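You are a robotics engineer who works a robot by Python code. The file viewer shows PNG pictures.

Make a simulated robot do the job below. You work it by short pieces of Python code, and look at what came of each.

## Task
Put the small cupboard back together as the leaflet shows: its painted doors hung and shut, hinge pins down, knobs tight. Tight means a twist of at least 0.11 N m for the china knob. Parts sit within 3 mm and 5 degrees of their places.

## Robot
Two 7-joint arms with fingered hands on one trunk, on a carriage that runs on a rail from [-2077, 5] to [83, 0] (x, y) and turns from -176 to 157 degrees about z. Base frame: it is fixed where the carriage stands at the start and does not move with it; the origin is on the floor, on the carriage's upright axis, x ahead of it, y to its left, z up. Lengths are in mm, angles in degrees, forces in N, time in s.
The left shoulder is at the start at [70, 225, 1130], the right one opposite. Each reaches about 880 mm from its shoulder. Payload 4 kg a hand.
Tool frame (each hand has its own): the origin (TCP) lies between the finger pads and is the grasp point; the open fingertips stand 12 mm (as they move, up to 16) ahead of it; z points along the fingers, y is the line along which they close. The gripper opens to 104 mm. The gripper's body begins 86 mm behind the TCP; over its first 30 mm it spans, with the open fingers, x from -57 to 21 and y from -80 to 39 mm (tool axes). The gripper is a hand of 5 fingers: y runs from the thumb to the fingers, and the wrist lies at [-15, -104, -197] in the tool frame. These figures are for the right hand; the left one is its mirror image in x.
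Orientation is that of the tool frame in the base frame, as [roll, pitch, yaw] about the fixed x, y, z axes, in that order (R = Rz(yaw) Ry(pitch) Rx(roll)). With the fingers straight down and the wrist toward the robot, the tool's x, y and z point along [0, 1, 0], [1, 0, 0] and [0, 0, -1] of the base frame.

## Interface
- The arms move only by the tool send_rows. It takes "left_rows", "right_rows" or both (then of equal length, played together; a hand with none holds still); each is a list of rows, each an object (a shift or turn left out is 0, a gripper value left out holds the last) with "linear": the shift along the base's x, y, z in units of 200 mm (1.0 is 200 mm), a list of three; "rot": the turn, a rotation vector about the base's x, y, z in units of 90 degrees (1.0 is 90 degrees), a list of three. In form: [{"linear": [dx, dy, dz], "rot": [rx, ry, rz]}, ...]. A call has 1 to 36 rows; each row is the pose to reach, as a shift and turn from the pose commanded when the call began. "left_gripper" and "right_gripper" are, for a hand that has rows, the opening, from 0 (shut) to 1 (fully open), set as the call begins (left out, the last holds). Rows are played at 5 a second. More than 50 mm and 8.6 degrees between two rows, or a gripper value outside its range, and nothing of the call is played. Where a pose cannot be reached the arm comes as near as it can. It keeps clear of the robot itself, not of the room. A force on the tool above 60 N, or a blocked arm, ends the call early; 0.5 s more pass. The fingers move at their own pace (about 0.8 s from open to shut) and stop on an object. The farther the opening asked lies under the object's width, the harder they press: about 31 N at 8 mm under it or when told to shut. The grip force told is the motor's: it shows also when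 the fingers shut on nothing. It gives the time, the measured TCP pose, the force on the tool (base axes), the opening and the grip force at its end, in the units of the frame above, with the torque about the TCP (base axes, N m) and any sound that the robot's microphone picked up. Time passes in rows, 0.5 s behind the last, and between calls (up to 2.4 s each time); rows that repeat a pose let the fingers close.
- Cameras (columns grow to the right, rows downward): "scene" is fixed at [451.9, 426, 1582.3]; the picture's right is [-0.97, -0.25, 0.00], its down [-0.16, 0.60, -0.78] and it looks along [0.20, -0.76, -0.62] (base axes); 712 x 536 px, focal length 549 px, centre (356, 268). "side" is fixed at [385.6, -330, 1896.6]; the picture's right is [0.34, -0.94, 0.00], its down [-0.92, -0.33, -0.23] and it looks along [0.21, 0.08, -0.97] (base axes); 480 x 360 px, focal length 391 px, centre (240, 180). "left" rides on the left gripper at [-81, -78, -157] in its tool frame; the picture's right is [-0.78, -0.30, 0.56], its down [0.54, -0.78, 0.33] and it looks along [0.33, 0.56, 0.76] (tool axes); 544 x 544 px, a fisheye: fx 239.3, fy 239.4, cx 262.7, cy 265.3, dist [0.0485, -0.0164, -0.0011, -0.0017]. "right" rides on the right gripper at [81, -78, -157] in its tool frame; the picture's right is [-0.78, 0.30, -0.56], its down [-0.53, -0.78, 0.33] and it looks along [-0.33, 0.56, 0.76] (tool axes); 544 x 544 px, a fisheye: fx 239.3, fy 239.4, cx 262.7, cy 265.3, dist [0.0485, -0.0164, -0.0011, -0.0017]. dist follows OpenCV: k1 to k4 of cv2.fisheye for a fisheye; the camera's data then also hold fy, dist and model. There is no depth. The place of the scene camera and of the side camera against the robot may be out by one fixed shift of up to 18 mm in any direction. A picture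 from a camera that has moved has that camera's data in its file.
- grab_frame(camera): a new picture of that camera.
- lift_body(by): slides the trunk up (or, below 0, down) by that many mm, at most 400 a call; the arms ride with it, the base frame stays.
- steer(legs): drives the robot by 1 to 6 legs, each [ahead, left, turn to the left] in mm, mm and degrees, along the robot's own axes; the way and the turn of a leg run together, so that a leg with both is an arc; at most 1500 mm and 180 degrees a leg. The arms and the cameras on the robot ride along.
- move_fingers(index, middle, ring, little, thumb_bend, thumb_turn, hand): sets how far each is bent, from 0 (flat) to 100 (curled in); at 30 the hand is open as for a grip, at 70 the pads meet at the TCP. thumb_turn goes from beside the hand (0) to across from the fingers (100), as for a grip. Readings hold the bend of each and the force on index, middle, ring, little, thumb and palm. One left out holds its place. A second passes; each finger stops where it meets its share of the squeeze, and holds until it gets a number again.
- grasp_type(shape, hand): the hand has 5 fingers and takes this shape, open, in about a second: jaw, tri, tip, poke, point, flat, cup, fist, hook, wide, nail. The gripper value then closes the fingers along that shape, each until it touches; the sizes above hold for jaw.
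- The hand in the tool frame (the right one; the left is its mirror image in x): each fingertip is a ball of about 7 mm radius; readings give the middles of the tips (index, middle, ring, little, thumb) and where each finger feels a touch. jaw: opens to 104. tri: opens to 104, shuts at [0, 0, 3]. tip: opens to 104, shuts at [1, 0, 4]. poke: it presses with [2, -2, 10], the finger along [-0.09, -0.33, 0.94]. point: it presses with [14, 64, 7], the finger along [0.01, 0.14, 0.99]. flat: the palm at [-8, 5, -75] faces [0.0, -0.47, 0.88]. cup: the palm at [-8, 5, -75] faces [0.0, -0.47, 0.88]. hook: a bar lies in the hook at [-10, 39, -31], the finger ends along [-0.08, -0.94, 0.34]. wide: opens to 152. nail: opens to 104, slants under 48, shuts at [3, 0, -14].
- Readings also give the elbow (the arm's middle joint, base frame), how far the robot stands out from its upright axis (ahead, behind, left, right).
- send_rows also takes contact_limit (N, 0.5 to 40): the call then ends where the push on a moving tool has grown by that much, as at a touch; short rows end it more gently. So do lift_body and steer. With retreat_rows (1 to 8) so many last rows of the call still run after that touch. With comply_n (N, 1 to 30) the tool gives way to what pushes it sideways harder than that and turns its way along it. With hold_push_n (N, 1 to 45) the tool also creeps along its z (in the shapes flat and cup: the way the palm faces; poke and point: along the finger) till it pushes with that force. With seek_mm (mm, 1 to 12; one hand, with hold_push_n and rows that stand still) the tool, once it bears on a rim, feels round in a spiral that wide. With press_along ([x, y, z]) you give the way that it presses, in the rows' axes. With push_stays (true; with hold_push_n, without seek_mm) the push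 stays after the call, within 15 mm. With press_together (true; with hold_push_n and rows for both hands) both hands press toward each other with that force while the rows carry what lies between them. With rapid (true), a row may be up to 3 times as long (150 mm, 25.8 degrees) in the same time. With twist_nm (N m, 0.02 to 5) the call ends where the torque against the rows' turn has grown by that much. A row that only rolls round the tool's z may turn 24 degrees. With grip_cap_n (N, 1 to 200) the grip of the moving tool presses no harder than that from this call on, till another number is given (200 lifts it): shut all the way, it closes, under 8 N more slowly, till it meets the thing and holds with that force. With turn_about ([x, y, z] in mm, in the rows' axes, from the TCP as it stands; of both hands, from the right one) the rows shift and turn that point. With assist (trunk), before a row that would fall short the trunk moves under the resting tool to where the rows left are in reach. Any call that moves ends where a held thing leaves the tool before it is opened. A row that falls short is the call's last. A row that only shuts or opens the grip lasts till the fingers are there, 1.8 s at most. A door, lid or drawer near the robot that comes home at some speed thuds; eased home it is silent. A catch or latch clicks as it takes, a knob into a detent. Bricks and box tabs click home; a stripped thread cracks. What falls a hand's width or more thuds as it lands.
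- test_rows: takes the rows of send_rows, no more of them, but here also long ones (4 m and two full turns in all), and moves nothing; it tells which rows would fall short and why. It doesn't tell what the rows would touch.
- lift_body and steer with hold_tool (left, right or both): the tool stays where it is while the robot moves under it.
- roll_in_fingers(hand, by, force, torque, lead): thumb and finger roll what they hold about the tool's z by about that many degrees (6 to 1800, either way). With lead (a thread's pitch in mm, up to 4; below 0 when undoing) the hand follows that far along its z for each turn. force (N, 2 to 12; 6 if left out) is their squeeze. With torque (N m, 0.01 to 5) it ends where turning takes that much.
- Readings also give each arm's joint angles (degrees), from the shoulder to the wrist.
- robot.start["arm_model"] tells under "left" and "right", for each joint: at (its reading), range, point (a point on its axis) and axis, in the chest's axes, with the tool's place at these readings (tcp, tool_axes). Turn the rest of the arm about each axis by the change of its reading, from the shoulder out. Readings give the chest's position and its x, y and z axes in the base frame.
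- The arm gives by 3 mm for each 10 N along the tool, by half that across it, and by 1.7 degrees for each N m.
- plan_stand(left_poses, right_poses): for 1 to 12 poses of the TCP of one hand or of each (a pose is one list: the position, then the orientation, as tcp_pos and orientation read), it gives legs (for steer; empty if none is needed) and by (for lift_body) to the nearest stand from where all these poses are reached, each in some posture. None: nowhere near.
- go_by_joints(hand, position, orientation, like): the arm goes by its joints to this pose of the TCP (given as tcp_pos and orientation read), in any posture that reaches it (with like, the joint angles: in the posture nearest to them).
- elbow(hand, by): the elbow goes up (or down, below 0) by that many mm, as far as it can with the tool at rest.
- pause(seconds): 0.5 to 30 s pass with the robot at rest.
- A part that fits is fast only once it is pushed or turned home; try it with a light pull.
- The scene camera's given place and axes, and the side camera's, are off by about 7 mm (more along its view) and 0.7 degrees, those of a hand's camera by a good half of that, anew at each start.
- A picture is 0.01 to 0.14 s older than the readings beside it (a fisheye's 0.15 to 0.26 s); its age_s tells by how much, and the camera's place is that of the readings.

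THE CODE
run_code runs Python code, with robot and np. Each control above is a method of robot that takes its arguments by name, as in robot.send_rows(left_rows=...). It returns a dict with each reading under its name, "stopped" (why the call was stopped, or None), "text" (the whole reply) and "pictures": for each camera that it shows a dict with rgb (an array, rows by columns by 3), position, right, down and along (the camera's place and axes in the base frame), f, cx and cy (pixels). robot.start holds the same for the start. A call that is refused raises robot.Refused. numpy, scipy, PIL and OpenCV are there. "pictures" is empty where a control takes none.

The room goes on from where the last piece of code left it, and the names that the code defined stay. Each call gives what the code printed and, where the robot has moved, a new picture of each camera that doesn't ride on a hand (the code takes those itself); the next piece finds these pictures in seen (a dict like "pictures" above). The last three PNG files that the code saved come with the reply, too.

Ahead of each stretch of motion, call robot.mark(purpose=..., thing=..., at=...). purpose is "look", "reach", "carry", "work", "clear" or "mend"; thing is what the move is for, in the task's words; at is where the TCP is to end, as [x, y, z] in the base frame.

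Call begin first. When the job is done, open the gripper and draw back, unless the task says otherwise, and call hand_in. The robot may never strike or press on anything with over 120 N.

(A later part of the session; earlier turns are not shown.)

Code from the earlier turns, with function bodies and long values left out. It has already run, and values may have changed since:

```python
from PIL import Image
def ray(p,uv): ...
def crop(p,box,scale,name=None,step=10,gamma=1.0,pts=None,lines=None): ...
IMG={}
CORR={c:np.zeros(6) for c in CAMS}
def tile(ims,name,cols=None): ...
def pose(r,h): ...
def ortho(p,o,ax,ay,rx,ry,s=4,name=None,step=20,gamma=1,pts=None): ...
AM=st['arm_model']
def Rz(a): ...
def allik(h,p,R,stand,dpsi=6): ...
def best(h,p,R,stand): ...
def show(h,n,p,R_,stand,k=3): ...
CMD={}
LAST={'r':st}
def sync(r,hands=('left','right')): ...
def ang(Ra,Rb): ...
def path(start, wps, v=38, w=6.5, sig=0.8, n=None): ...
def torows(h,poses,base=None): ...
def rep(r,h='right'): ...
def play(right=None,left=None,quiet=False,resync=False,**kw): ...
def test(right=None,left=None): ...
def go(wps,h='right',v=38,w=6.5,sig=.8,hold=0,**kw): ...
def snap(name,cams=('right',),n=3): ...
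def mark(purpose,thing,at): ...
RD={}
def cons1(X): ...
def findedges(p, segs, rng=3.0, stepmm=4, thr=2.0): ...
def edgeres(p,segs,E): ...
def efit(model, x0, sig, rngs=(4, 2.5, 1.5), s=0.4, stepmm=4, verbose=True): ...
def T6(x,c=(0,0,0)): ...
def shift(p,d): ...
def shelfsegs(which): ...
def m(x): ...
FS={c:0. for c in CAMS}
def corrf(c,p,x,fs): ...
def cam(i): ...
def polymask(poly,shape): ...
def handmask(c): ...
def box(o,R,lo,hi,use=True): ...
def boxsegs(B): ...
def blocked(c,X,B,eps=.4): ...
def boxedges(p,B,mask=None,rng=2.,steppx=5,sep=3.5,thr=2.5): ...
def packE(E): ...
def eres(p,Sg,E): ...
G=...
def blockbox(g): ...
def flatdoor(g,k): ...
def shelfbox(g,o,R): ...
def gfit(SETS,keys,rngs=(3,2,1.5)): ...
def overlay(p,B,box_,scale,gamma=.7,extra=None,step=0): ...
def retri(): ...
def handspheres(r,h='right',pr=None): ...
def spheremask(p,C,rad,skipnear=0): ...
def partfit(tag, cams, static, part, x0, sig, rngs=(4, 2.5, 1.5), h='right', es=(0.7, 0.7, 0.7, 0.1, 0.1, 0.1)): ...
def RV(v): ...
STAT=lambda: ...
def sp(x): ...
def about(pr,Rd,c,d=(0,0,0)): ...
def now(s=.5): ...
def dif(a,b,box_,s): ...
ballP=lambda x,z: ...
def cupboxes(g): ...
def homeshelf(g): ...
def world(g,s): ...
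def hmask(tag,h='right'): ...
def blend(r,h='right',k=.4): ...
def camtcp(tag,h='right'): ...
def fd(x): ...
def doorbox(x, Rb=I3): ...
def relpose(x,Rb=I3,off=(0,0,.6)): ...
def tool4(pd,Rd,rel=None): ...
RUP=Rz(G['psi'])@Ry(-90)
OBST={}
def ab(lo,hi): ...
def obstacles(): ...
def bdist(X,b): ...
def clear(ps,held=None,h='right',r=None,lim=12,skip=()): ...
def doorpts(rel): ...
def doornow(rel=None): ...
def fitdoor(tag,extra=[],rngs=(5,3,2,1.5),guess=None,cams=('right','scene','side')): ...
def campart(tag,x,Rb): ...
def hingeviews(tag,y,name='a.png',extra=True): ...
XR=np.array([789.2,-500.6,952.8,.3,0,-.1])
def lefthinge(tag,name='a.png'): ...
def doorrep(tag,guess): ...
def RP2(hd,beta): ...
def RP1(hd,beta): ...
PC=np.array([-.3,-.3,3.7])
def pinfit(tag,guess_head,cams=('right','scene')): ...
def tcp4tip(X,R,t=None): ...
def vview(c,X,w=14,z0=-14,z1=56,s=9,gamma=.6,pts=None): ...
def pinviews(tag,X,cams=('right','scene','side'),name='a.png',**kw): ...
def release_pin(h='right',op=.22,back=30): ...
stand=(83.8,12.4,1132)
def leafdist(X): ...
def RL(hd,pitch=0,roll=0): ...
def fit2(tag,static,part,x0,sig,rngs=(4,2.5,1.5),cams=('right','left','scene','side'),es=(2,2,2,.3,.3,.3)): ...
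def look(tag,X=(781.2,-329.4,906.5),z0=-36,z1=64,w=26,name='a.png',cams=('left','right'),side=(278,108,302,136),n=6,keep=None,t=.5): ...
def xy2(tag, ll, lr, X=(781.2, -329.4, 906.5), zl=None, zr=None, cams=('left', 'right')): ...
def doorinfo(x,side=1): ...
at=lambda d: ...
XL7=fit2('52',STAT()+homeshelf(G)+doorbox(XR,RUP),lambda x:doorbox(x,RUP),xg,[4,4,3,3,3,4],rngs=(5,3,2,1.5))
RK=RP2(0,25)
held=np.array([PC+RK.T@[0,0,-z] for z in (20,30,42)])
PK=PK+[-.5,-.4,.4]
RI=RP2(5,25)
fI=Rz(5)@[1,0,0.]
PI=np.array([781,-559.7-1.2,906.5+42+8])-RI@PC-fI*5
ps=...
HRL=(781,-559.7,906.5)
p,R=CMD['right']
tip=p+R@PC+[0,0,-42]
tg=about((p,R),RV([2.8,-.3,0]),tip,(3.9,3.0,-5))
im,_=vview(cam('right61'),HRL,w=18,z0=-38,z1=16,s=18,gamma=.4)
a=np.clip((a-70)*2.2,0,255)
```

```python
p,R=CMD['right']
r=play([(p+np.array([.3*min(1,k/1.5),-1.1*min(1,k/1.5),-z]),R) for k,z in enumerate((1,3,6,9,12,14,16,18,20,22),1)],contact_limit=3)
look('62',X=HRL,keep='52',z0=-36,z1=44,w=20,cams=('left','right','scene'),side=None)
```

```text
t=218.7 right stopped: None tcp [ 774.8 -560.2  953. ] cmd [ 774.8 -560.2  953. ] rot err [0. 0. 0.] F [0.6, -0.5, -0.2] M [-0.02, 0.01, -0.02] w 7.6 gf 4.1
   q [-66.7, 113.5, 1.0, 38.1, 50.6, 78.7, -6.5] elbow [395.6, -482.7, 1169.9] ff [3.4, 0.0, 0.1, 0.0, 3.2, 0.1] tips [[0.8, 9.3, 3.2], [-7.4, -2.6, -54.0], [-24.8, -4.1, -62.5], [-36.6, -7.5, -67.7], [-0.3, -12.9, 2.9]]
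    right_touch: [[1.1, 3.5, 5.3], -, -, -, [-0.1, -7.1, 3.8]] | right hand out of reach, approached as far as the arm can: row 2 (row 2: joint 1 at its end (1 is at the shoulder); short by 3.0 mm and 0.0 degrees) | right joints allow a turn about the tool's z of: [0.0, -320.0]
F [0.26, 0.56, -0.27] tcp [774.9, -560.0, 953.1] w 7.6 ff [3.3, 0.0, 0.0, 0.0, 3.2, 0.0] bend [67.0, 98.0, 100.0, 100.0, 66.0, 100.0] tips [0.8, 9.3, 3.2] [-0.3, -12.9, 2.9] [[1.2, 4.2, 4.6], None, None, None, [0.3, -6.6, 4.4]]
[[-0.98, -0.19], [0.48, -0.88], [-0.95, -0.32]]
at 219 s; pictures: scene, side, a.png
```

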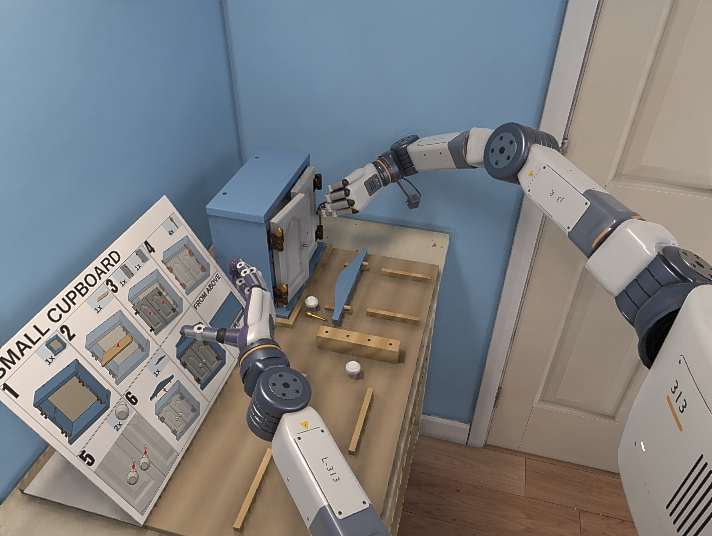

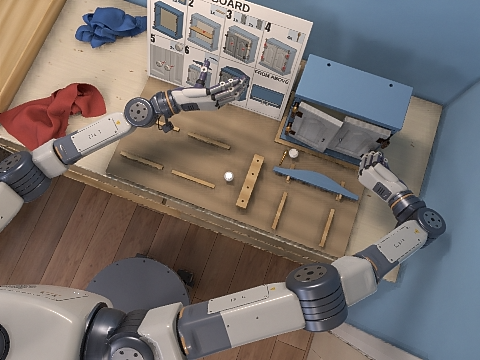

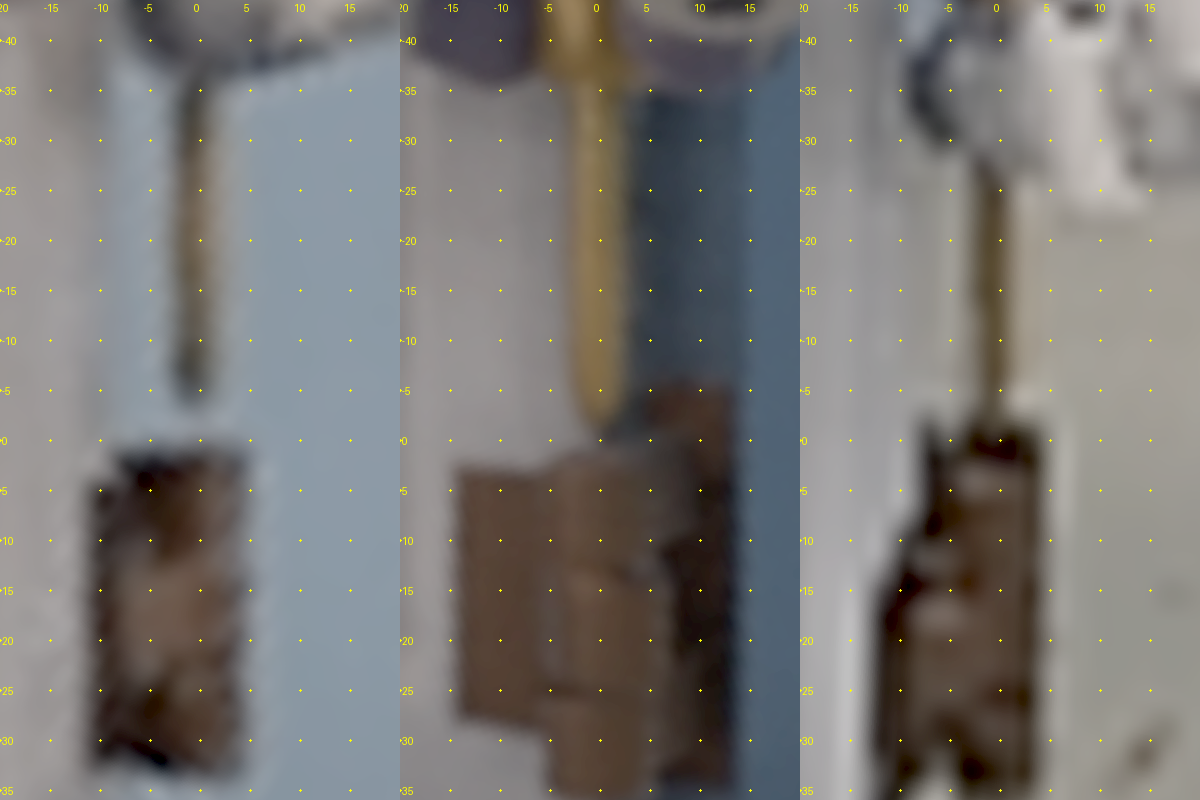

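```python
p,R=CMD['right']
print(AM['right']['range'])
for dz in (0,-38):
    o=[x for x in allik('right',p+[0,0,dz],R,stand,4) if x[1][5]>0]
    o.sort(key=lambda x:-x[2][2])
    for x in o:
        if x[2][1]<-440: print(dz,'m%d'%x[0],x[1].round().astype(int).tolist(),x[2].round().astype(int).tolist())
print(robot.test_rows(right_rows=torows('right',[(p+[0,0,-z],R) for z in (10,20,30,38)]))['text'][:700])
```

```text
[[-66.0, 170.0], [-23.0, 147.0], [-147.0, 147.0], [2.0, 144.0], [-164.0, 164.0], [-115.0, 115.0], [-172.0, 172.0]]
0 m0 [-66, 115, -6, 39, 57, 81, -8] [402, -476, 1172]
0 m0 [-66, 114, -3, 39, 53, 80, -7] [397, -480, 1171]
0 m0 [-65, 113, 1, 39, 49, 78, -6] [392, -484, 1168]
0 m0 [-66, 111, 5, 39, 45, 77, -6] [388, -487, 1166]
0 m3 [106, 76, -144, 39, 21, 73, 2] [364, -503, 1142]
0 m10 [102, 77, -137, 39, 17, 73, 3] [361, -505, 1137]
0 m18 [98, 78, -129, 39, 13, 72, 4] [358, -507, 1132]
0 m26 [93, 78, -120, 39, 8, 72, 6] [355, -508, 1126]
0 m36 [87, 79, -110, 39, 4, 72, 7] [352, -509, 1120]
0 m36 [80, 79, -100, 39, 0, 72, 8] [350, -510, 1115]
0 m36 [73, 79, -90, 39, -4, 72, 10] [348, -511, 1109]
0 m36 [66, 79, -79, 39, -8, 72, 11] [347, -511, 1103]
0 m36 [60, 79, -69, 39, -13, 72, 13] [346, -511, 1096]
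0 m36 [54, 78, -59, 39, -17, 73, 14] [345, -510, 1090]
0 m36 [49, 78, -51, 39, -21, 73, 15] [344, -510, 1084]
0 m36 [45, 77, -43, 39, -25, 74, 17] [344, -509, 1078]
0 m36 [41, 76, -36, 39, -29, 74, 18] [344, -508, 1072]
0 m36 [39, 75, -29, 39, -33, 75, 19] [344, -506, 1065]
0 m36 [37, 74, -23, 39, -37, 76, 20] [345, -504, 1059]
0 m36 [35, 72, -18, 39, -41, 77, 21] [346, -502, 1054]
0 m36 [34, 71, -13, 39, -45, 77, 22] [348, -500, 1048]
0 m36 [33, 70, -9, 39, -49, 78, 23] [349, -498, 1042]
0 m35 [33, 69, -5, 39, -53, 80, 24] [351, -495, 1037]
0 m34 [33, 67, -1, 39, -57, 81, 25] [354, -492, 1032]
0 m33 [33, 66, 3, 39, -61, 82, 26] [356, -489, 1027]
0 m31 [33, 65, 7, 39, -65, 83, 26] [359, -486, 1023]
0 m30 [33, 63, 10, 39, -69, 84, 27] [362, -482, 1019]
0 m29 [34, 62, 13, 39, -72, 86, 27] [366, -479, 1015]
0 m28 [35, 61, 16, 39, -76, 87, 28] [369, -475, 1011]
0 m26 [35, 60, 20, 39, -80, 88, 28] [373, -471, 1008]
0 m25 [36, 59, 23, 39, -84, 90, 28] [377, -467, 1005]
0 m24 [37, 57, 26, 39, -88, 91, 28] [381, -463, 1003]
0 m22 [38, 56, 28, 39, -91, 92, 28] [386, -459, 1001]
0 m21 [40, 55, 31, 39, -95, 94, 28] [390, -455, 1000]
0 m20 [41, 54, 34, 39, -99, 95, 28] [395, -451, 998]
0 m18 [42, 53, 37, 39, -103, 96, 28] [399, -446, 998]
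0 m17 [43, 52, 40, 39, -106, 98, 28] [404, -442, 998]
-38 m3 [94, 73, -143, 34, 31, 75, -4] [381, -494, 1124]
-38 m9 [92, 74, -137, 34, 27, 75, -3] [377, -496, 1120]
-38 m16 [89, 74, -130, 34, 23, 74, -1] [374, -497, 1117]
-38 m23 [85, 75, -123, 34, 19, 74, 0] [371, -499, 1112]
-38 m31 [81, 76, -116, 34, 15, 74, 1] [368, -500, 1108]
-38 m32 [77, 76, -108, 34, 10, 73, 2] [365, -501, 1103]
-38 m32 [72, 76, -99, 34, 6, 73, 3] [363, -502, 1099]
-38 m32 [68, 76, -91, 34, 2, 73, 5] [360, -503, 1094]
-38 m32 [63, 76, -82, 34, -2, 73, 6] [359, -503, 1089]
-38 m32 [58, 76, -74, 34, -6, 73, 7] [357, -503, 1083]
-38 m32 [54, 76, -66, 34, -10, 73, 8] [355, -503, 1078]
-38 m32 [50, 75, -58, 34, -15, 74, 10] [354, -503, 1073]
-38 m32 [46, 74, -51, 34, -19, 74, 11] [353, -502, 1068]
-38 m32 [43, 74, -44, 34, -23, 74, 12] [353, -501, 1062]
-38 m32 [41, 73, -38, 34, -27, 75, 13] [353, -500, 1057]
-38 m32 [38, 72, -32, 34, -31, 75, 14] [353, -499, 1052]
-38 m32 [37, 71, -26, 34, -35, 76, 15] [353, -497, 1046]
-38 m32 [35, 70, -21, 34, -39, 77, 16] [353, -495, 1041]
-38 m32 [34, 69, -16, 34, -43, 78, 17] [354, -493, 1036]
-38 m32 [33, 68, -12, 34, -47, 78, 18] [355, -491, 1032]
-38 m32 [33, 66, -8, 34, -51, 79, 19] [357, -488, 1027]
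-38 m32 [33, 65, -4, 34, -55, 80, 20] [359, -486, 1023]
-38 m32 [33, 64, 0, 34, -59, 81, 20] [361, -483, 1018]
-38 m32 [33, 63, 4, 34, -63, 82, 21] [363, -480, 1014]
-38 m31 [33, 62, 8, 34, -67, 84, 21] [365, -477, 1011]
-38 m30 [33, 61, 11, 34, -71, 85, 22] [368, -474, 1007]
-38 m29 [34, 60, 15, 34, -75, 86, 22] [371, -470, 1004]
-38 m28 [35, 59, 18, 34, -78, 87, 23] [374, -467, 1001]
-38 m26 [35, 58, 21, 34, -82, 88, 23] [377, -463, 999]
-38 m25 [36, 56, 24, 34, -86, 89, 23] [381, -460, 996]
-38 m24 [37, 55, 27, 34, -90, 91, 23] [384, -456, 995]
-38 m23 [38, 54, 30, 34, -94, 92, 23] [388, -453, 993]
-38 m21 [39, 53, 33, 34, -97, 93, 23] [392, -449, 992]
-38 m20 [40, 53, 36, 34, -101, 94, 23] [396, -445, 991]
-38 m19 [41, 52, 39, 34, -105, 95, 22] [400, -442, 991]
right hand would fall short: row 1, 2, 3, 4 (row 1: joint 1 at its end (1 is at the shoulder); short by 8.0 mm and 0.0 degrees; another posture of the arm reaches the last pose; with assist the robot looks for a place from which the rows are in reach)
right fingertips at the last pose, as now bent (base frame): [[777.0, -551.0, 913.0], [730.0, -568.0, 945.0], [730.0, -571.0, 963.0], [729.0, -574.0, 977.0], [779.0, -573.0, 913.0]]
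at 219 s; pictures: scene, side
```

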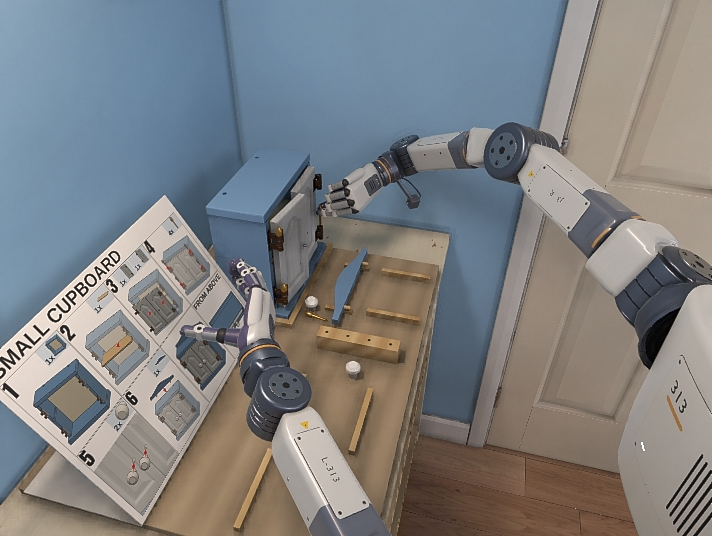

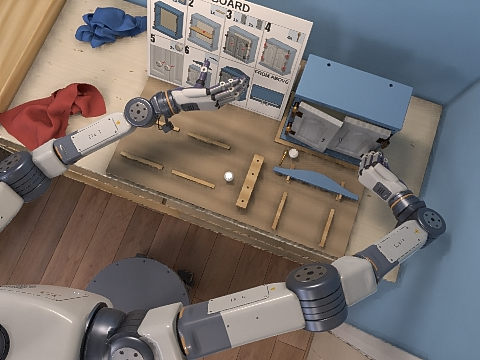

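```python
def resync(r,hs=('left','right')):
    for h in hs: CMD[h]=pose(r,h)
r=robot.lift_body(by=-21,contact_limit=3); LAST['r']=r; rep(r,'right'); resync(r); print(r['chest position'])
look('63',X=HRL,keep='52',z0=-36,z1=44,w=20,cams=('left','right','scene'),side=None)
```

```text
t=221.1 right stopped: None tcp [ 775.1 -561.1  933. ] cmd [ 774.8 -560.2  953. ] rot err [0. 0. 0.] F [-0.2, 0.0, -1.2] M [0.01, -0.01, 0.02] w 7.6 gf 3.4
   q [-66.5, 113.5, 0.6, 38.2, 50.9, 78.8, -6.7] elbow [396.5, -482.1, 1148.7] ff [3.4, 0.0, 0.0, 0.0, 3.1, 0.0] tips [[0.8, 9.3, 3.2], [-7.4, -2.6, -54.0], [-24.8, -4.1, -62.5], [-36.6, -7.5, -67.7], [-0.3, -12.9, 2.9]]
    right_touch: [[1.2, 4.0, 4.3], -, -, -, [-0.8, -6.7, 3.8]]
[83.7, -1.0, 1112.3]
F [0.08, -0.2, -0.33] tcp [775.1, -561.1, 932.8] w 7.6 ff [3.4, 0.0, 0.0, 0.0, 3.1, 0.0] bend [67.0, 98.0, 100.0, 100.0, 66.0, 100.0] tips [0.8, 9.3, 3.2] [-0.3, -12.9, 2.9] [[0.7, 4.0, 3.6], None, None, None, [-0.3, -7.8, 4.3]]
[[-0.98, -0.2], [0.48, -0.88], [-0.95, -0.32]]
at 222 s; pictures: scene, side, a.png
```

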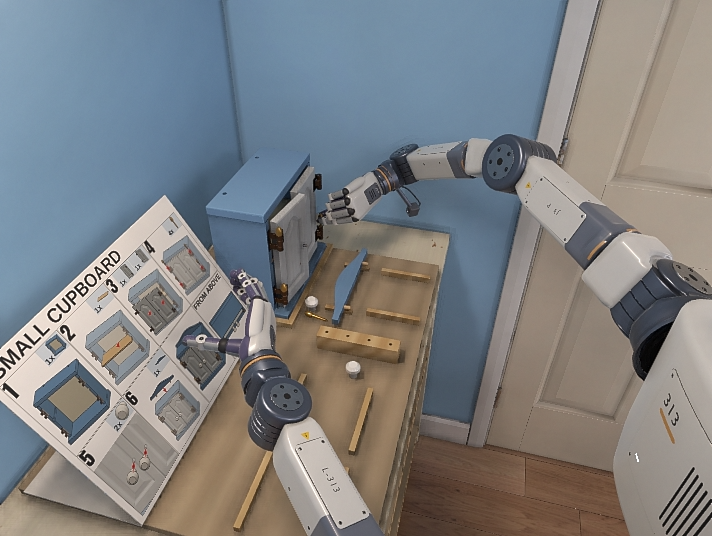

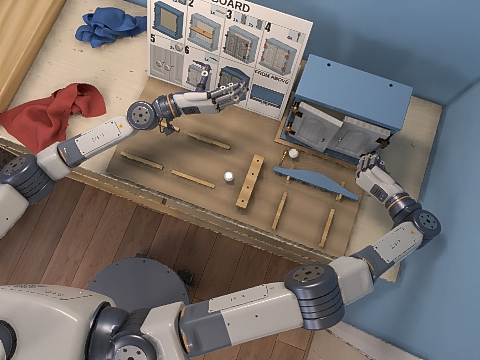

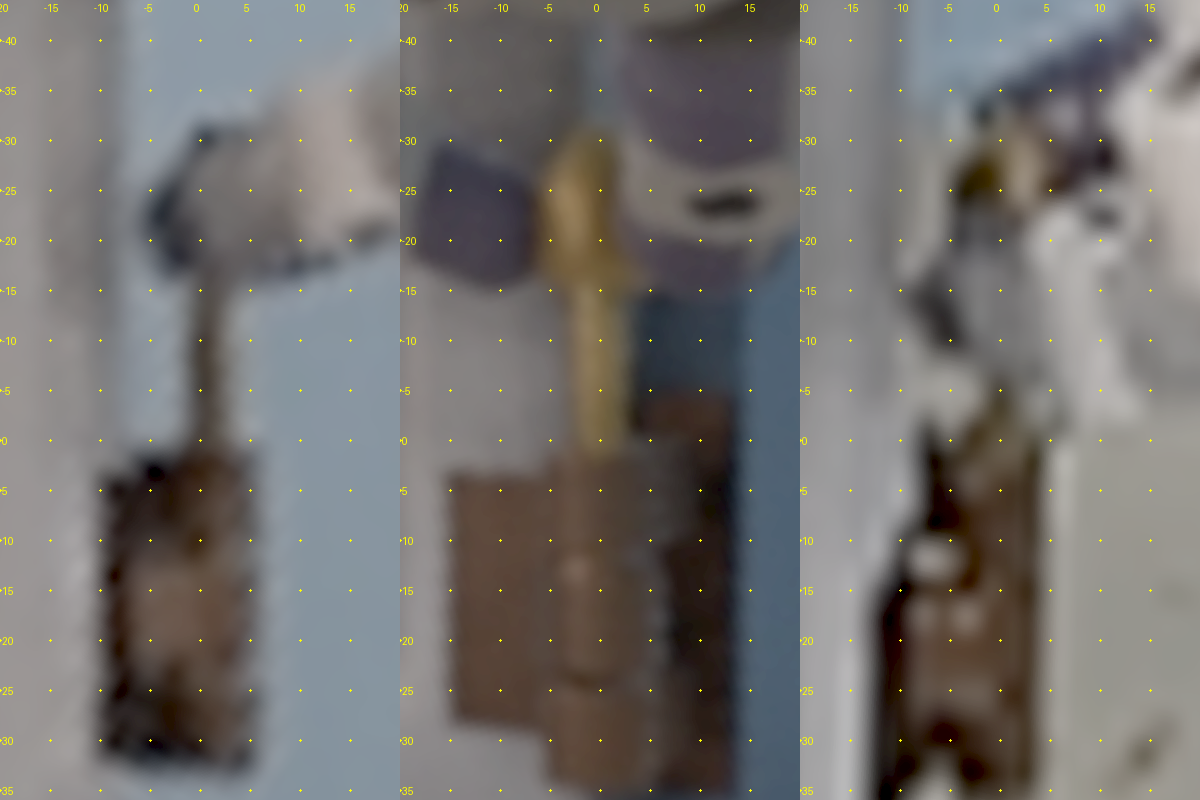

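```python
mark('work','hinge pin',CMD['right'][0]+[0,0,-17])
r=robot.lift_body(by=-17,contact_limit=4); LAST['r']=r; rep(r,'right'); resync(r); print(r['chest position'])
look('64',X=HRL,keep='52',z0=-36,z1=30,w=20,cams=('left','right','scene'),side=None)
```

```text
t=223.2 right stopped: None tcp [ 774.5 -560.1  916.5] cmd [ 775.1 -561.1  933. ] rot err [-0.  -0.1 -0. ] F [0.4, -0.6, 0.7] M [-0.03, 0.02, -0.01] w 7.5 gf 3.8
   q [-66.7, 113.4, 1.0, 38.1, 50.6, 78.7, -6.6] elbow [395.0, -481.5, 1131.8] ff [3.3, 0.0, 0.0, 0.0, 3.1, 0.1] tips [[0.8, 9.3, 3.2], [-7.4, -2.6, -54.0], [-24.8, -4.1, -62.5], [-36.6, -7.5, -67.7], [-0.3, -12.9, 2.9]]
    right_touch: [[1.0, 4.1, 4.1], -, -, -, [-1.1, -6.9, 4.8]]
[82.9, 0.5, 1094.9]
F [0.07, 0.29, 1.5] tcp [774.6, -560.0, 916.3] w 7.5 ff [3.2, 0.1, 0.0, 0.1, 3.4, 0.0] bend [67.0, 98.0, 100.0, 100.0, 66.0, 100.0] tips [0.8, 9.3, 3.2] [-0.3, -12.9, 2.9] [[0.3, 3.6, 5.1], None, None, None, [-1.6, -6.5, 4.8]]
[[-0.98, -0.2], [0.47, -0.88], [-0.95, -0.32]]
at 224 s; pictures: scene, side, a.png
```

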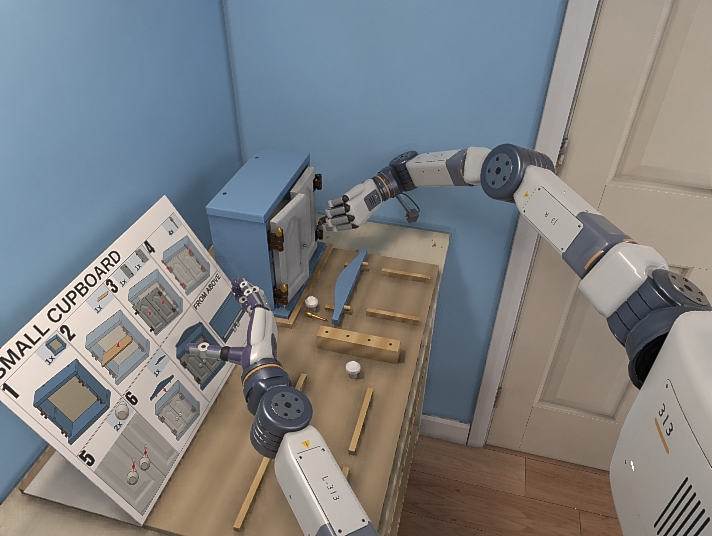

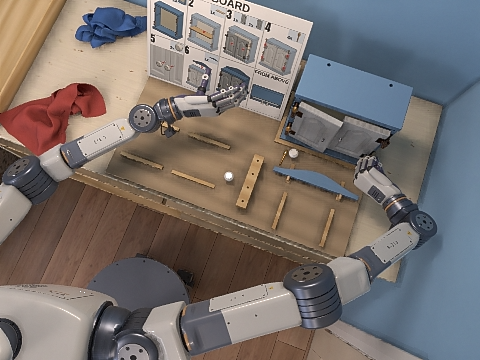

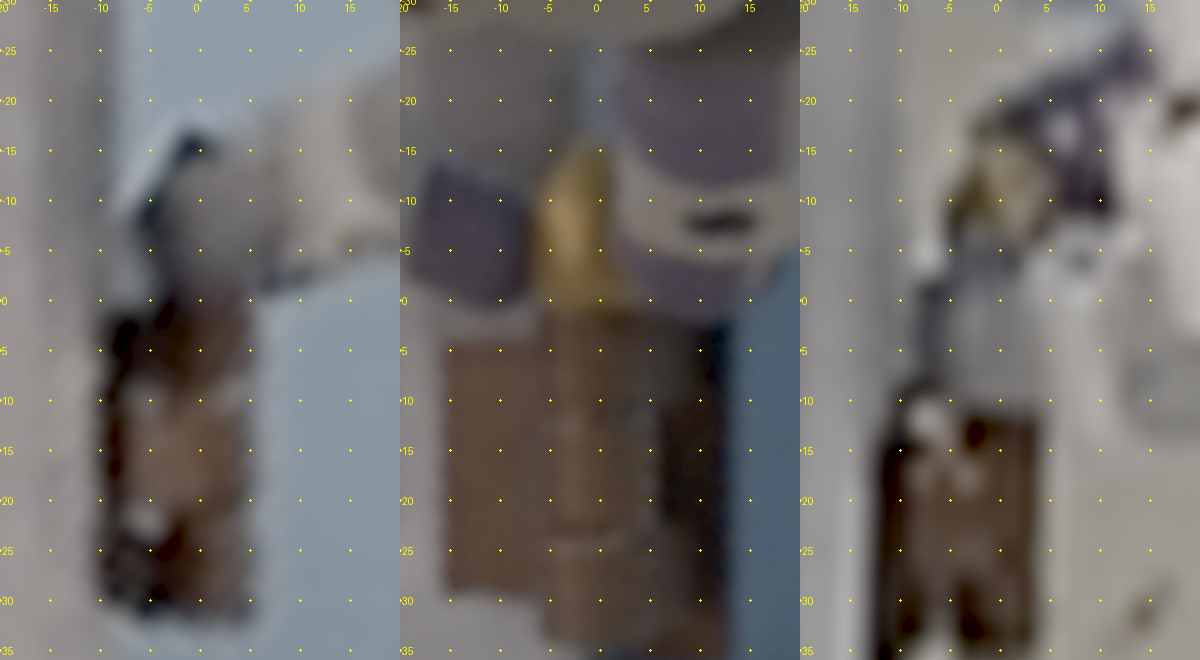

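```python
p,R=CMD['right']
W=np.array([700,-470,960.]); RW=RP2(0,45)
mark('clear','hinge pin',W)
play([(p+[-.3,0,.5],R)]*2,right_gripper=.2,quiet=True)
p,R=CMD['right']
ps=path(CMD['right'],[(p-fI*8+[0,0,1],R,6),(p-fI*35+[0,6,8],R,20),(W,RW,34)],sig=.7)
clear(ps[2:],r=RD['53'],lim=20); t=robot.test_rows(right_rows=torows('right',ps))['text']; print(t[:300])
if t.startswith('every'):
    r=play(ps)
    r=robot.grasp_type(shape='nail',hand='right'); LAST['r']=r; rep(r,'right'); RD['65']=r
    snap('65',('right','scene','side','left'),n=6)
    o=[vview(cam(c+'65'),HRL,w=22,z0=-40,z1=150,s=5,gamma=.55) for c in ('left','scene','right')]; tile([a for a,b in o],'a.png')
    Image.fromarray(cam('right65')['rgb']).resize((1088,1088),Image.BICUBIC).save('b.png')
```

```text
6 rows; near: {('hand', 'cup10'): (17.0, 0, 83), ('hand', 'wall'): (14.0, 0, 87), ('hand', 'hrl'): (18.4, 0, 83)}
every row is in reach
right fingertips at the last pose, as now bent (base frame): [[703.0, -452.0, 956.0], [672.0, -474.0, 998.0], [679.0, -478.0, 1016.0], [682.0, -478.0, 1028.0], [703.0, -488.0, 957.0]]
t=227.4 right stopped: None tcp [ 701.  -470.6  958.5] cmd [ 700. -470.  960.] rot err [ 0.1 -0.1 -0. ] F [0.6, 0.1, 0.2] M [-0.02, 0.03, -0.02] w 20.8 gf 0.0
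   q [-20.3, 131.3, -37.8, 81.9, 42.9, 58.8, 4.2] elbow [341.1, -443.5, 1289.0] ff [0.1, 0.0, 0.0, 0.1, 0.0, 0.0] tips [[-0.2, 17.4, 5.1], [-8.4, -3.5, -47.8], [-25.1, -8.3, -54.8], [-35.8, -8.1, -62.3], [-0.2, -17.7, 2.9]]
    right joints allow a turn about the tool's z of: [120.0, -200.0]
t=228.3 right stopped: None tcp [ 701.2 -470.5  958.7] cmd [ 700. -470.  960.] rot err [ 0.1 -0.2 -0. ] F [-0.1, -0.1, 0.9] M [0.02, 0.0, 0.02] w 102.1 gf 0.0
   q [-20.3, 131.3, -37.8, 81.8, 42.9, 58.8, 4.2] elbow [340.5, -447.0, 1288.7] ff [0.1, 0.0, 0.1, 0.1, 0.0, 0.0] tips [[0.0, 56.7, 2.5], [-7.6, -4.4, -46.9], [-25.1, -8.3, -54.8], [-35.8, -8.1, -62.3], [-0.6, -58.0, 2.1]]
at 228 s; pictures: scene, side, a.png, b.png
```

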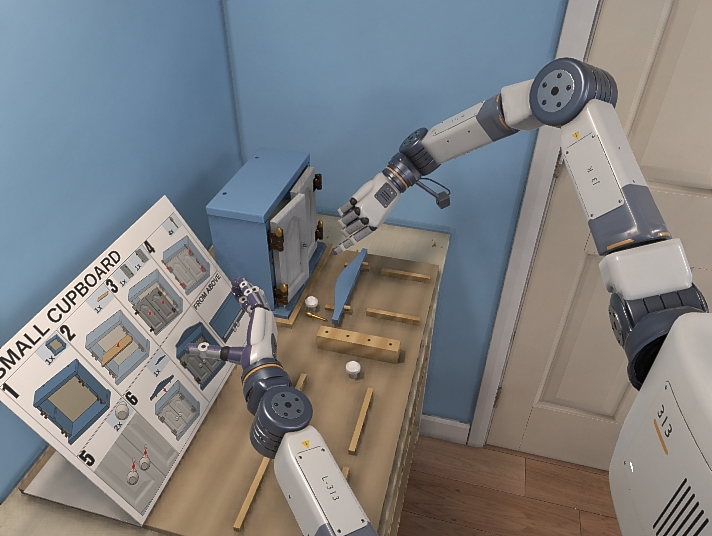

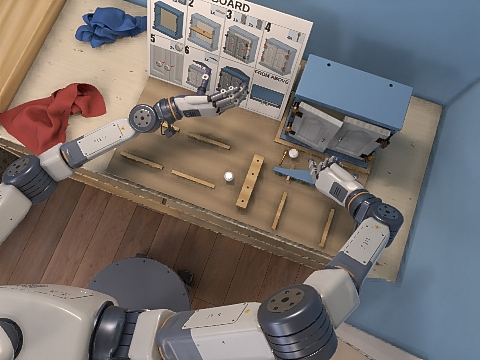

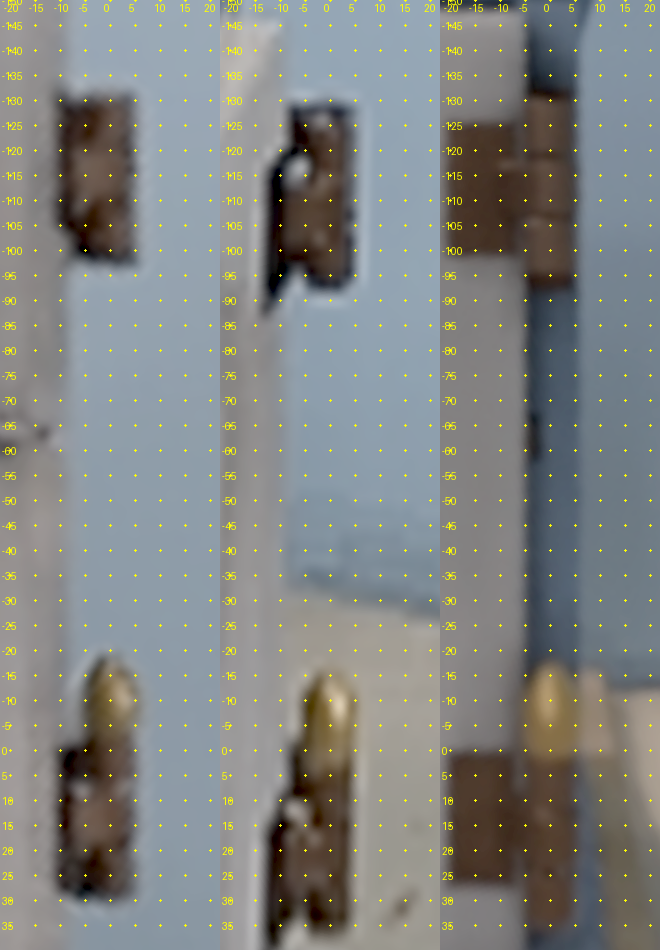

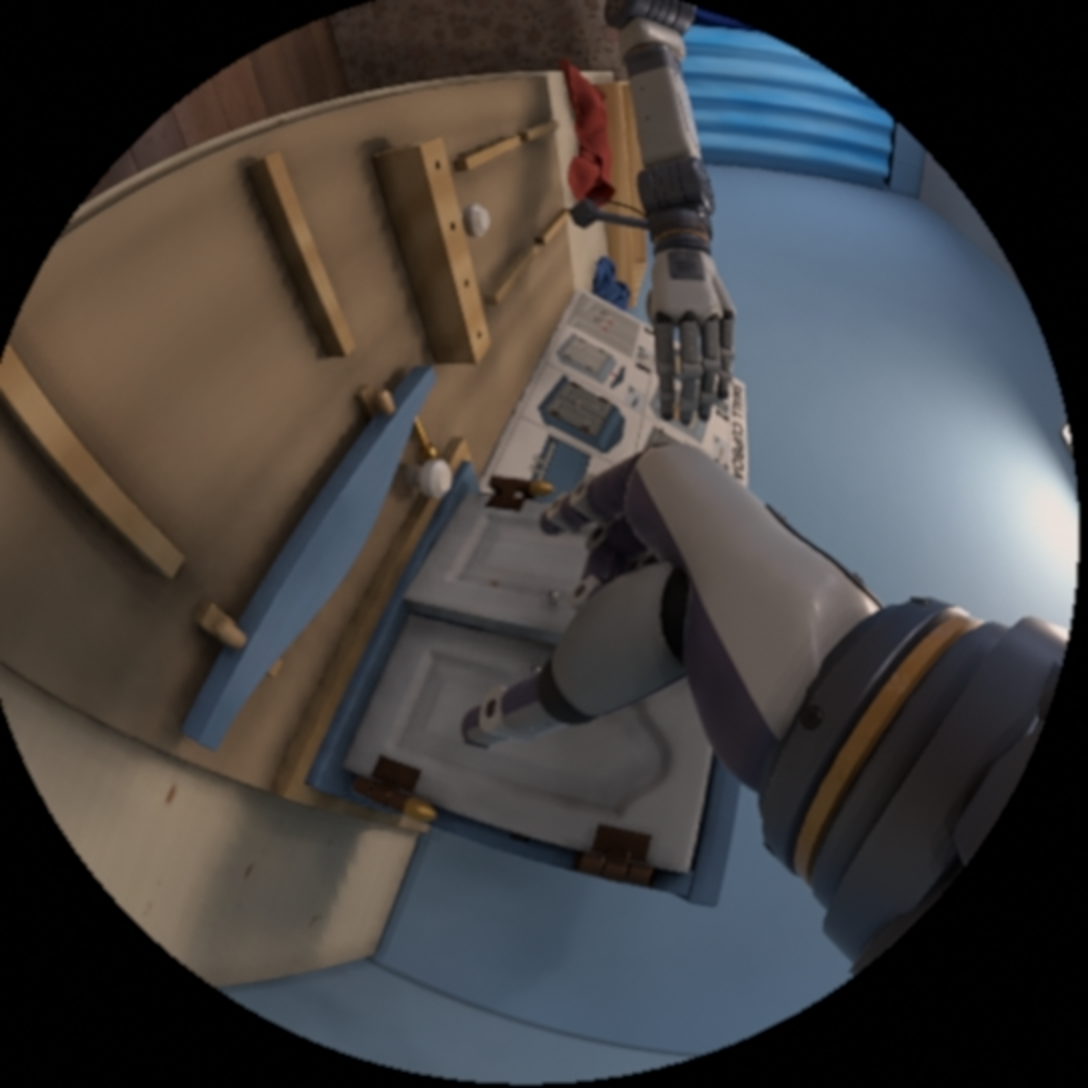

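```python
OBST['hrl']=ab((776,-565,873),(803,-554.5,925))
RN=RP2(-5.7,75); SP=np.array([719.5,-343.7,837.5]); NC=np.array([3,0,-12.])
PN=SP-RN@NC
ps=path(CMD['right'],[(PN-RN[:,2]*62+[0,-12,6],RN,30),(PN-RN[:,2]*34,RN,14)],sig=.7)
clear(ps,r=RD['53'],lim=15); t=robot.test_rows(right_rows=torows('right',ps))['text']; print(t[:300])
mark('mend','fallen hinge pin',PN)
r=play(ps,right_gripper=.15)
look('66',X=(719.5,-343.7,834),z0=-8,z1=100,w=32,cams=('left','right','scene'),side=None,keep='52')
Image.fromarray(cam('right66')['rgb']).resize((1088,1088),Image.BICUBIC).save('b.png')
```

```text
9 rows; near: {('hand', 'kB'): (1.2, 8, 83), ('hand', 'crest'): (-5.1, 8, 83), ('hand', 'fallen'): (8.1, 8, 17), ('hand', 'table'): (12.8, 8, 17)}
every row is in reach
right fingertips at the last pose, as now bent (base frame): [[724.0, -287.0, 855.0], [712.0, -347.0, 906.0], [726.0, -353.0, 918.0], [735.0, -353.0, 927.0], [712.0, -401.0, 856.0]]
t=230.6 right stopped: None tcp [ 717.9 -342.9  857.9] cmd [ 716.7 -343.4  859.5] rot err [ 0.1 -0.  -0.2] F [0.0, 0.0, -0.6] M [-0.03, 0.01, 0.0] w 15.4 gf 0.0
   q [-43.1, 134.0, -8.8, 80.4, 20.4, 48.0, 48.2] elbow [421.6, -406.7, 1252.0] ff [0.1, 0.0, 0.0, 0.0, 0.0, 0.1] tips [[2.0, 14.3, -14.0], [-8.8, -3.8, -48.2], [-24.5, -7.2, -55.8], [-37.2, -8.4, -61.8], [1.5, -14.7, -15.3]]
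    right joints allow a turn about the tool's z of: [210.0, -360.0]
F [0.16, -0.16, -0.12] tcp [717.9, -342.9, 858.1] w 15.8 ff [0.0, 0.1, 0.0, 0.0, 0.0, 0.0] bend [73.0, 93.0, 95.0, 96.0, 50.0, 100.0] tips [2.3, 15.0, -14.2] [1.5, -14.7, -15.3] None
[[-0.99, -0.14], [0.46, -0.89], [-0.94, -0.33]]
at 231 s; pictures: scene, side, a.png, b.png
```

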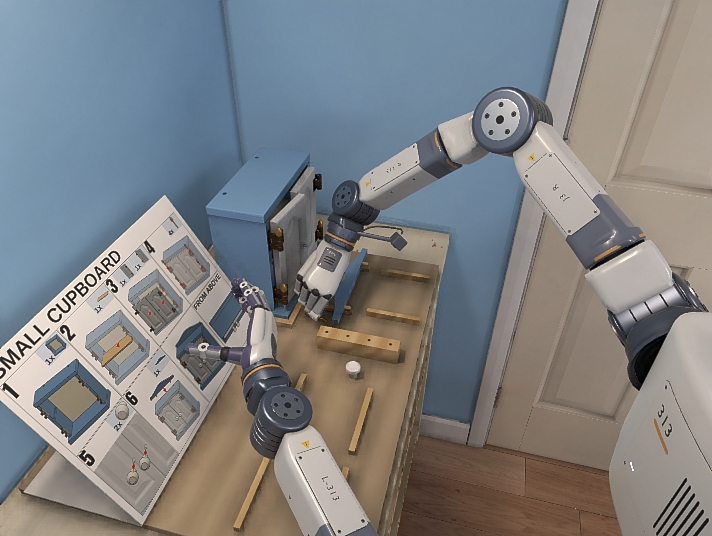

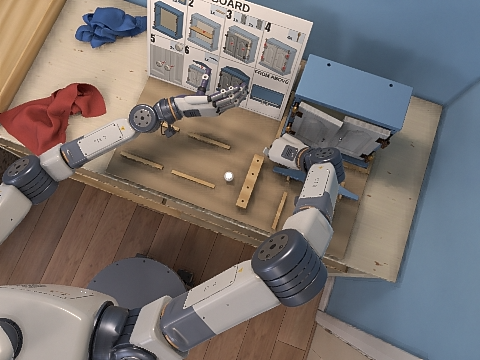

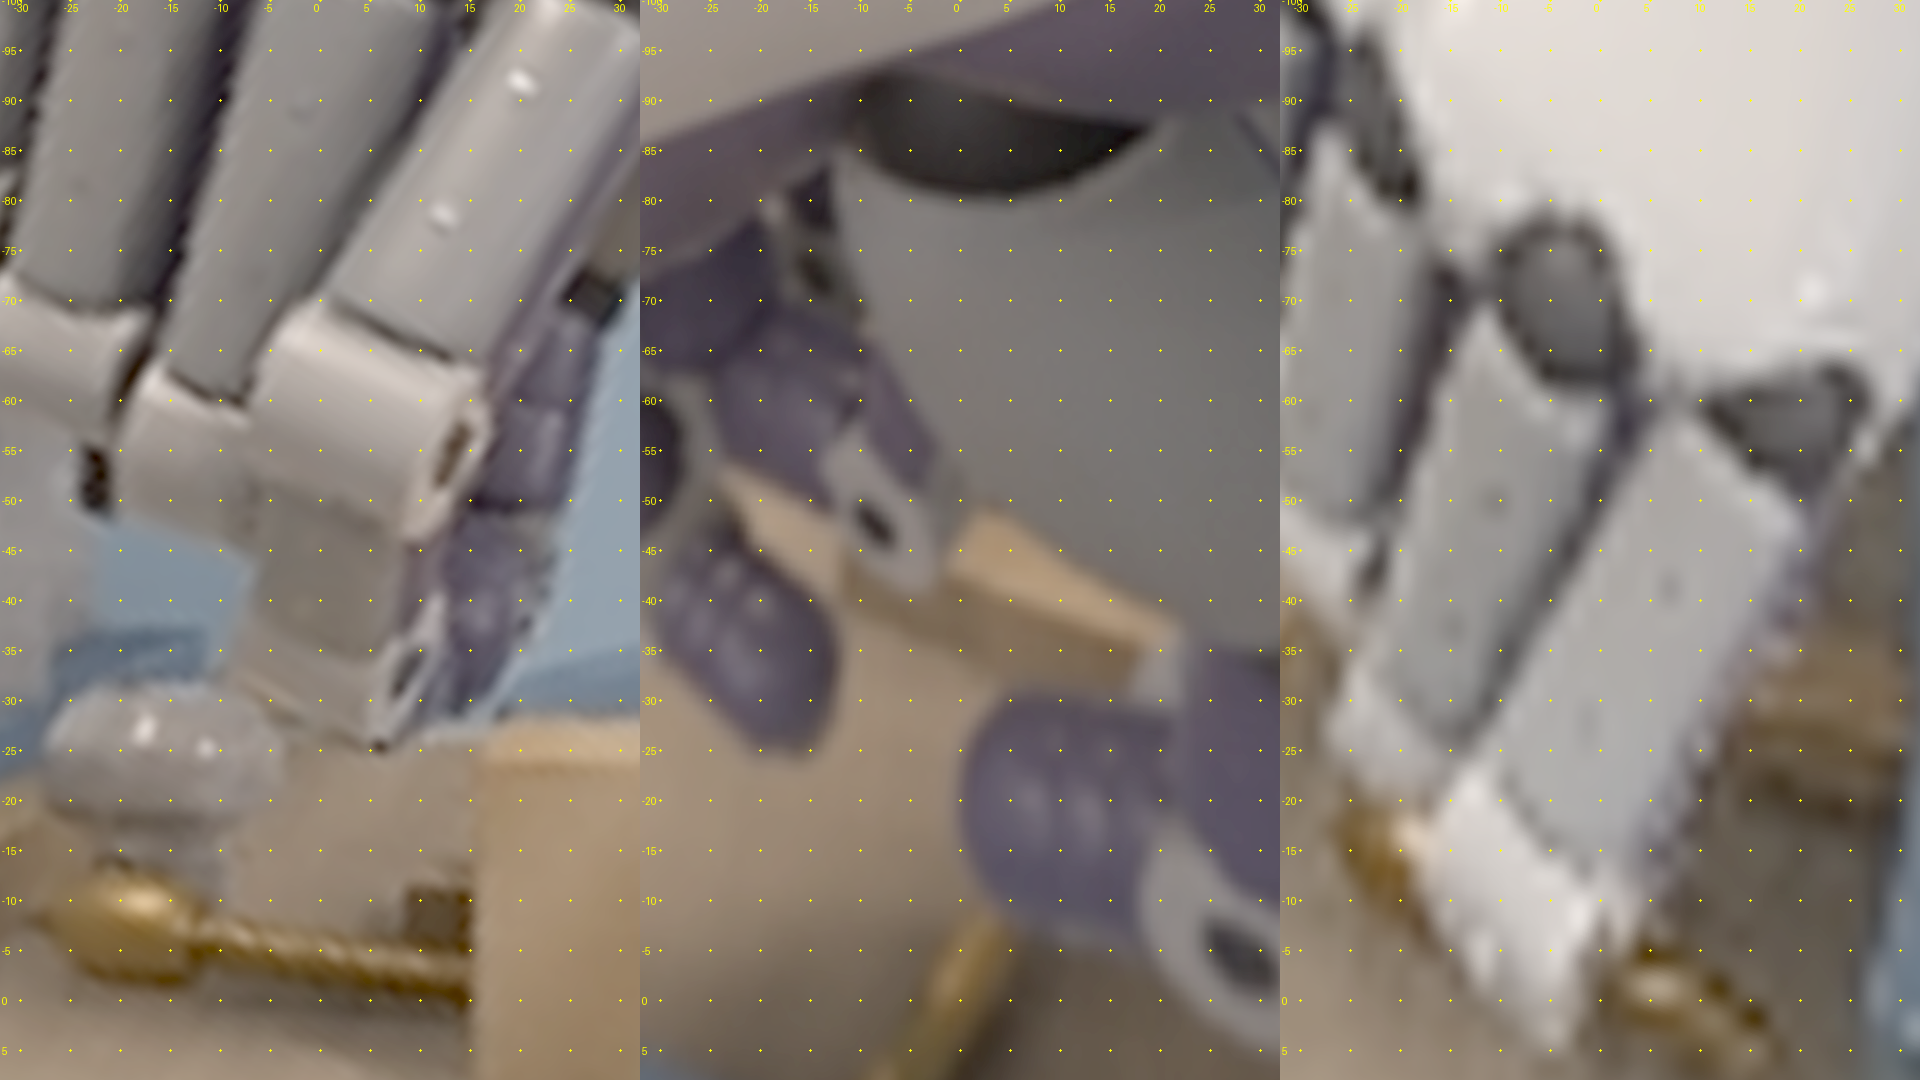

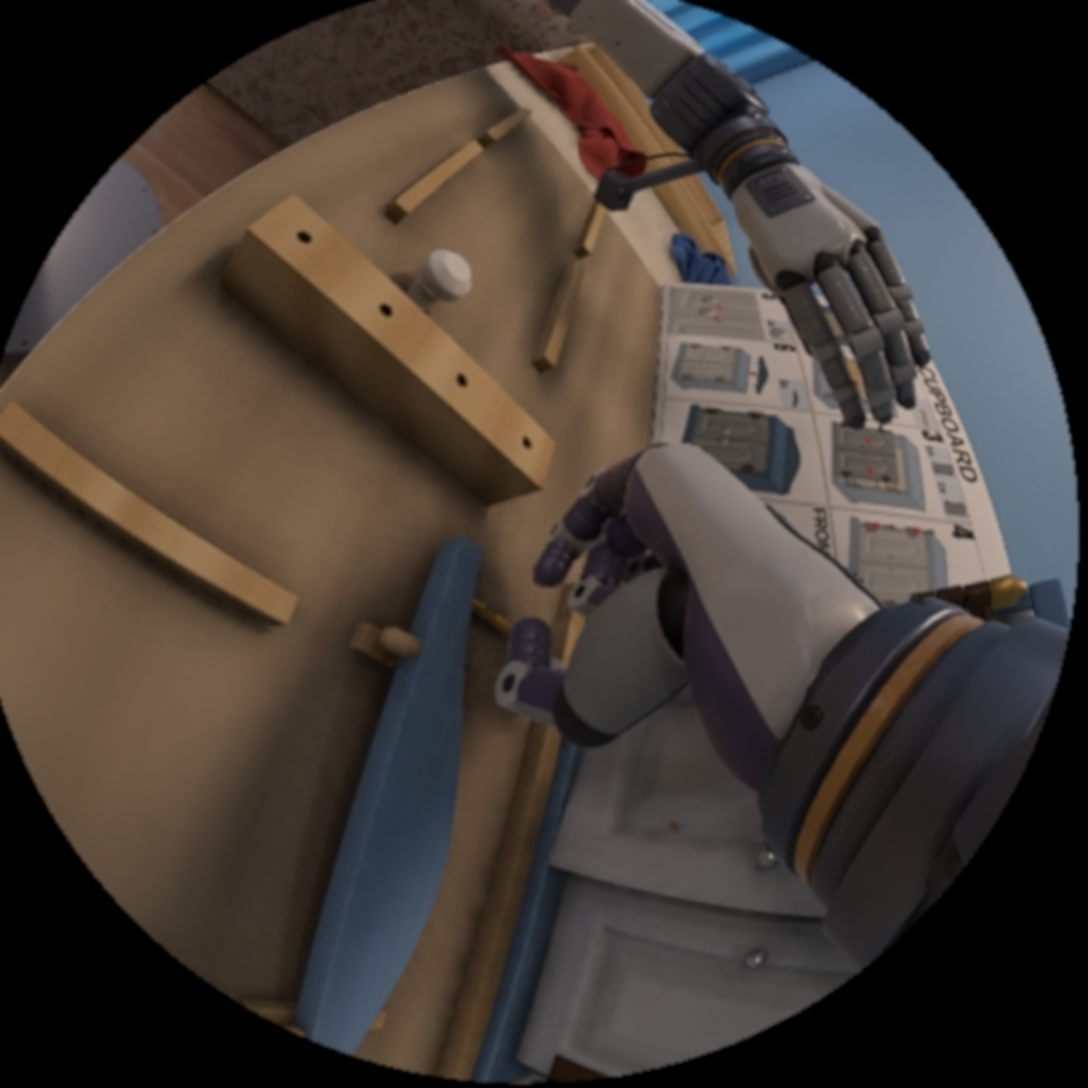

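```python
snap('66',('right','scene','side','left'),n=8)
_=fit2('66',STAT()+homeshelf(G)+doorbox(XR,RUP),lambda x:doorbox(x,RUP),XL7,[2,2,2,2,2,2],rngs=(4,2.5,1.5))
c=cam('right66'); crop(c,(165,260,315,370),8,'a.png',gamma=.6)
raw=corrf('right',IMG['right66'][1],CORR['right'],FS['right']); R=CMD['right'][1]; tcpc=camtcp('66'); print(tcpc)
def intool(uv,val,ax=0):
    o=R.T@(raw['position']-tcpc); d=R.T@ray(raw,uv); return o+d*(val-o[ax])/d[ax]
print('thumb joint',intool((254.3,341.5),10.5),'thumb tip',intool((265,317),1.5),'index tip',intool((274,286),2.2))
tile([ortho(cam(t),(0,0,z),(0,-1,0),(-1,0,0),(320,410),(-765,-660),6,step=10,gamma=.6) for t,z in (('scene65',842.5),('side65',842.5),('right66',837.5))],'b.png')
```

```text
right66 part 6 mad 0.24 static 336 mad 0.26
  left66 part 28 mad 0.17 static 141 mad 0.23
  scene66 part 55 mad 0.29 static 245 mad 0.30
  side66 part 33 mad 0.40 static 89 mad 0.10
  x [ 781.25 -393.57  952.29   -0.63   -0.32   -8.88] sd [0.39 0.96 0.55 0.57 0.17 0.22] cam [ 0.88  1.1   0.82 -0.42  0.45  0.14  1.73 -0.28  1.   -0.05 -0.16 -0.15]
[ 716.33 -343.19  857.01]
thumb joint [ 10.5  -39.98 -27.28] thumb tip [  1.5  -14.65 -14.4 ] index tip [  2.2   13.58 -13.97]
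at 231 s; pictures: a.png, b.png
```

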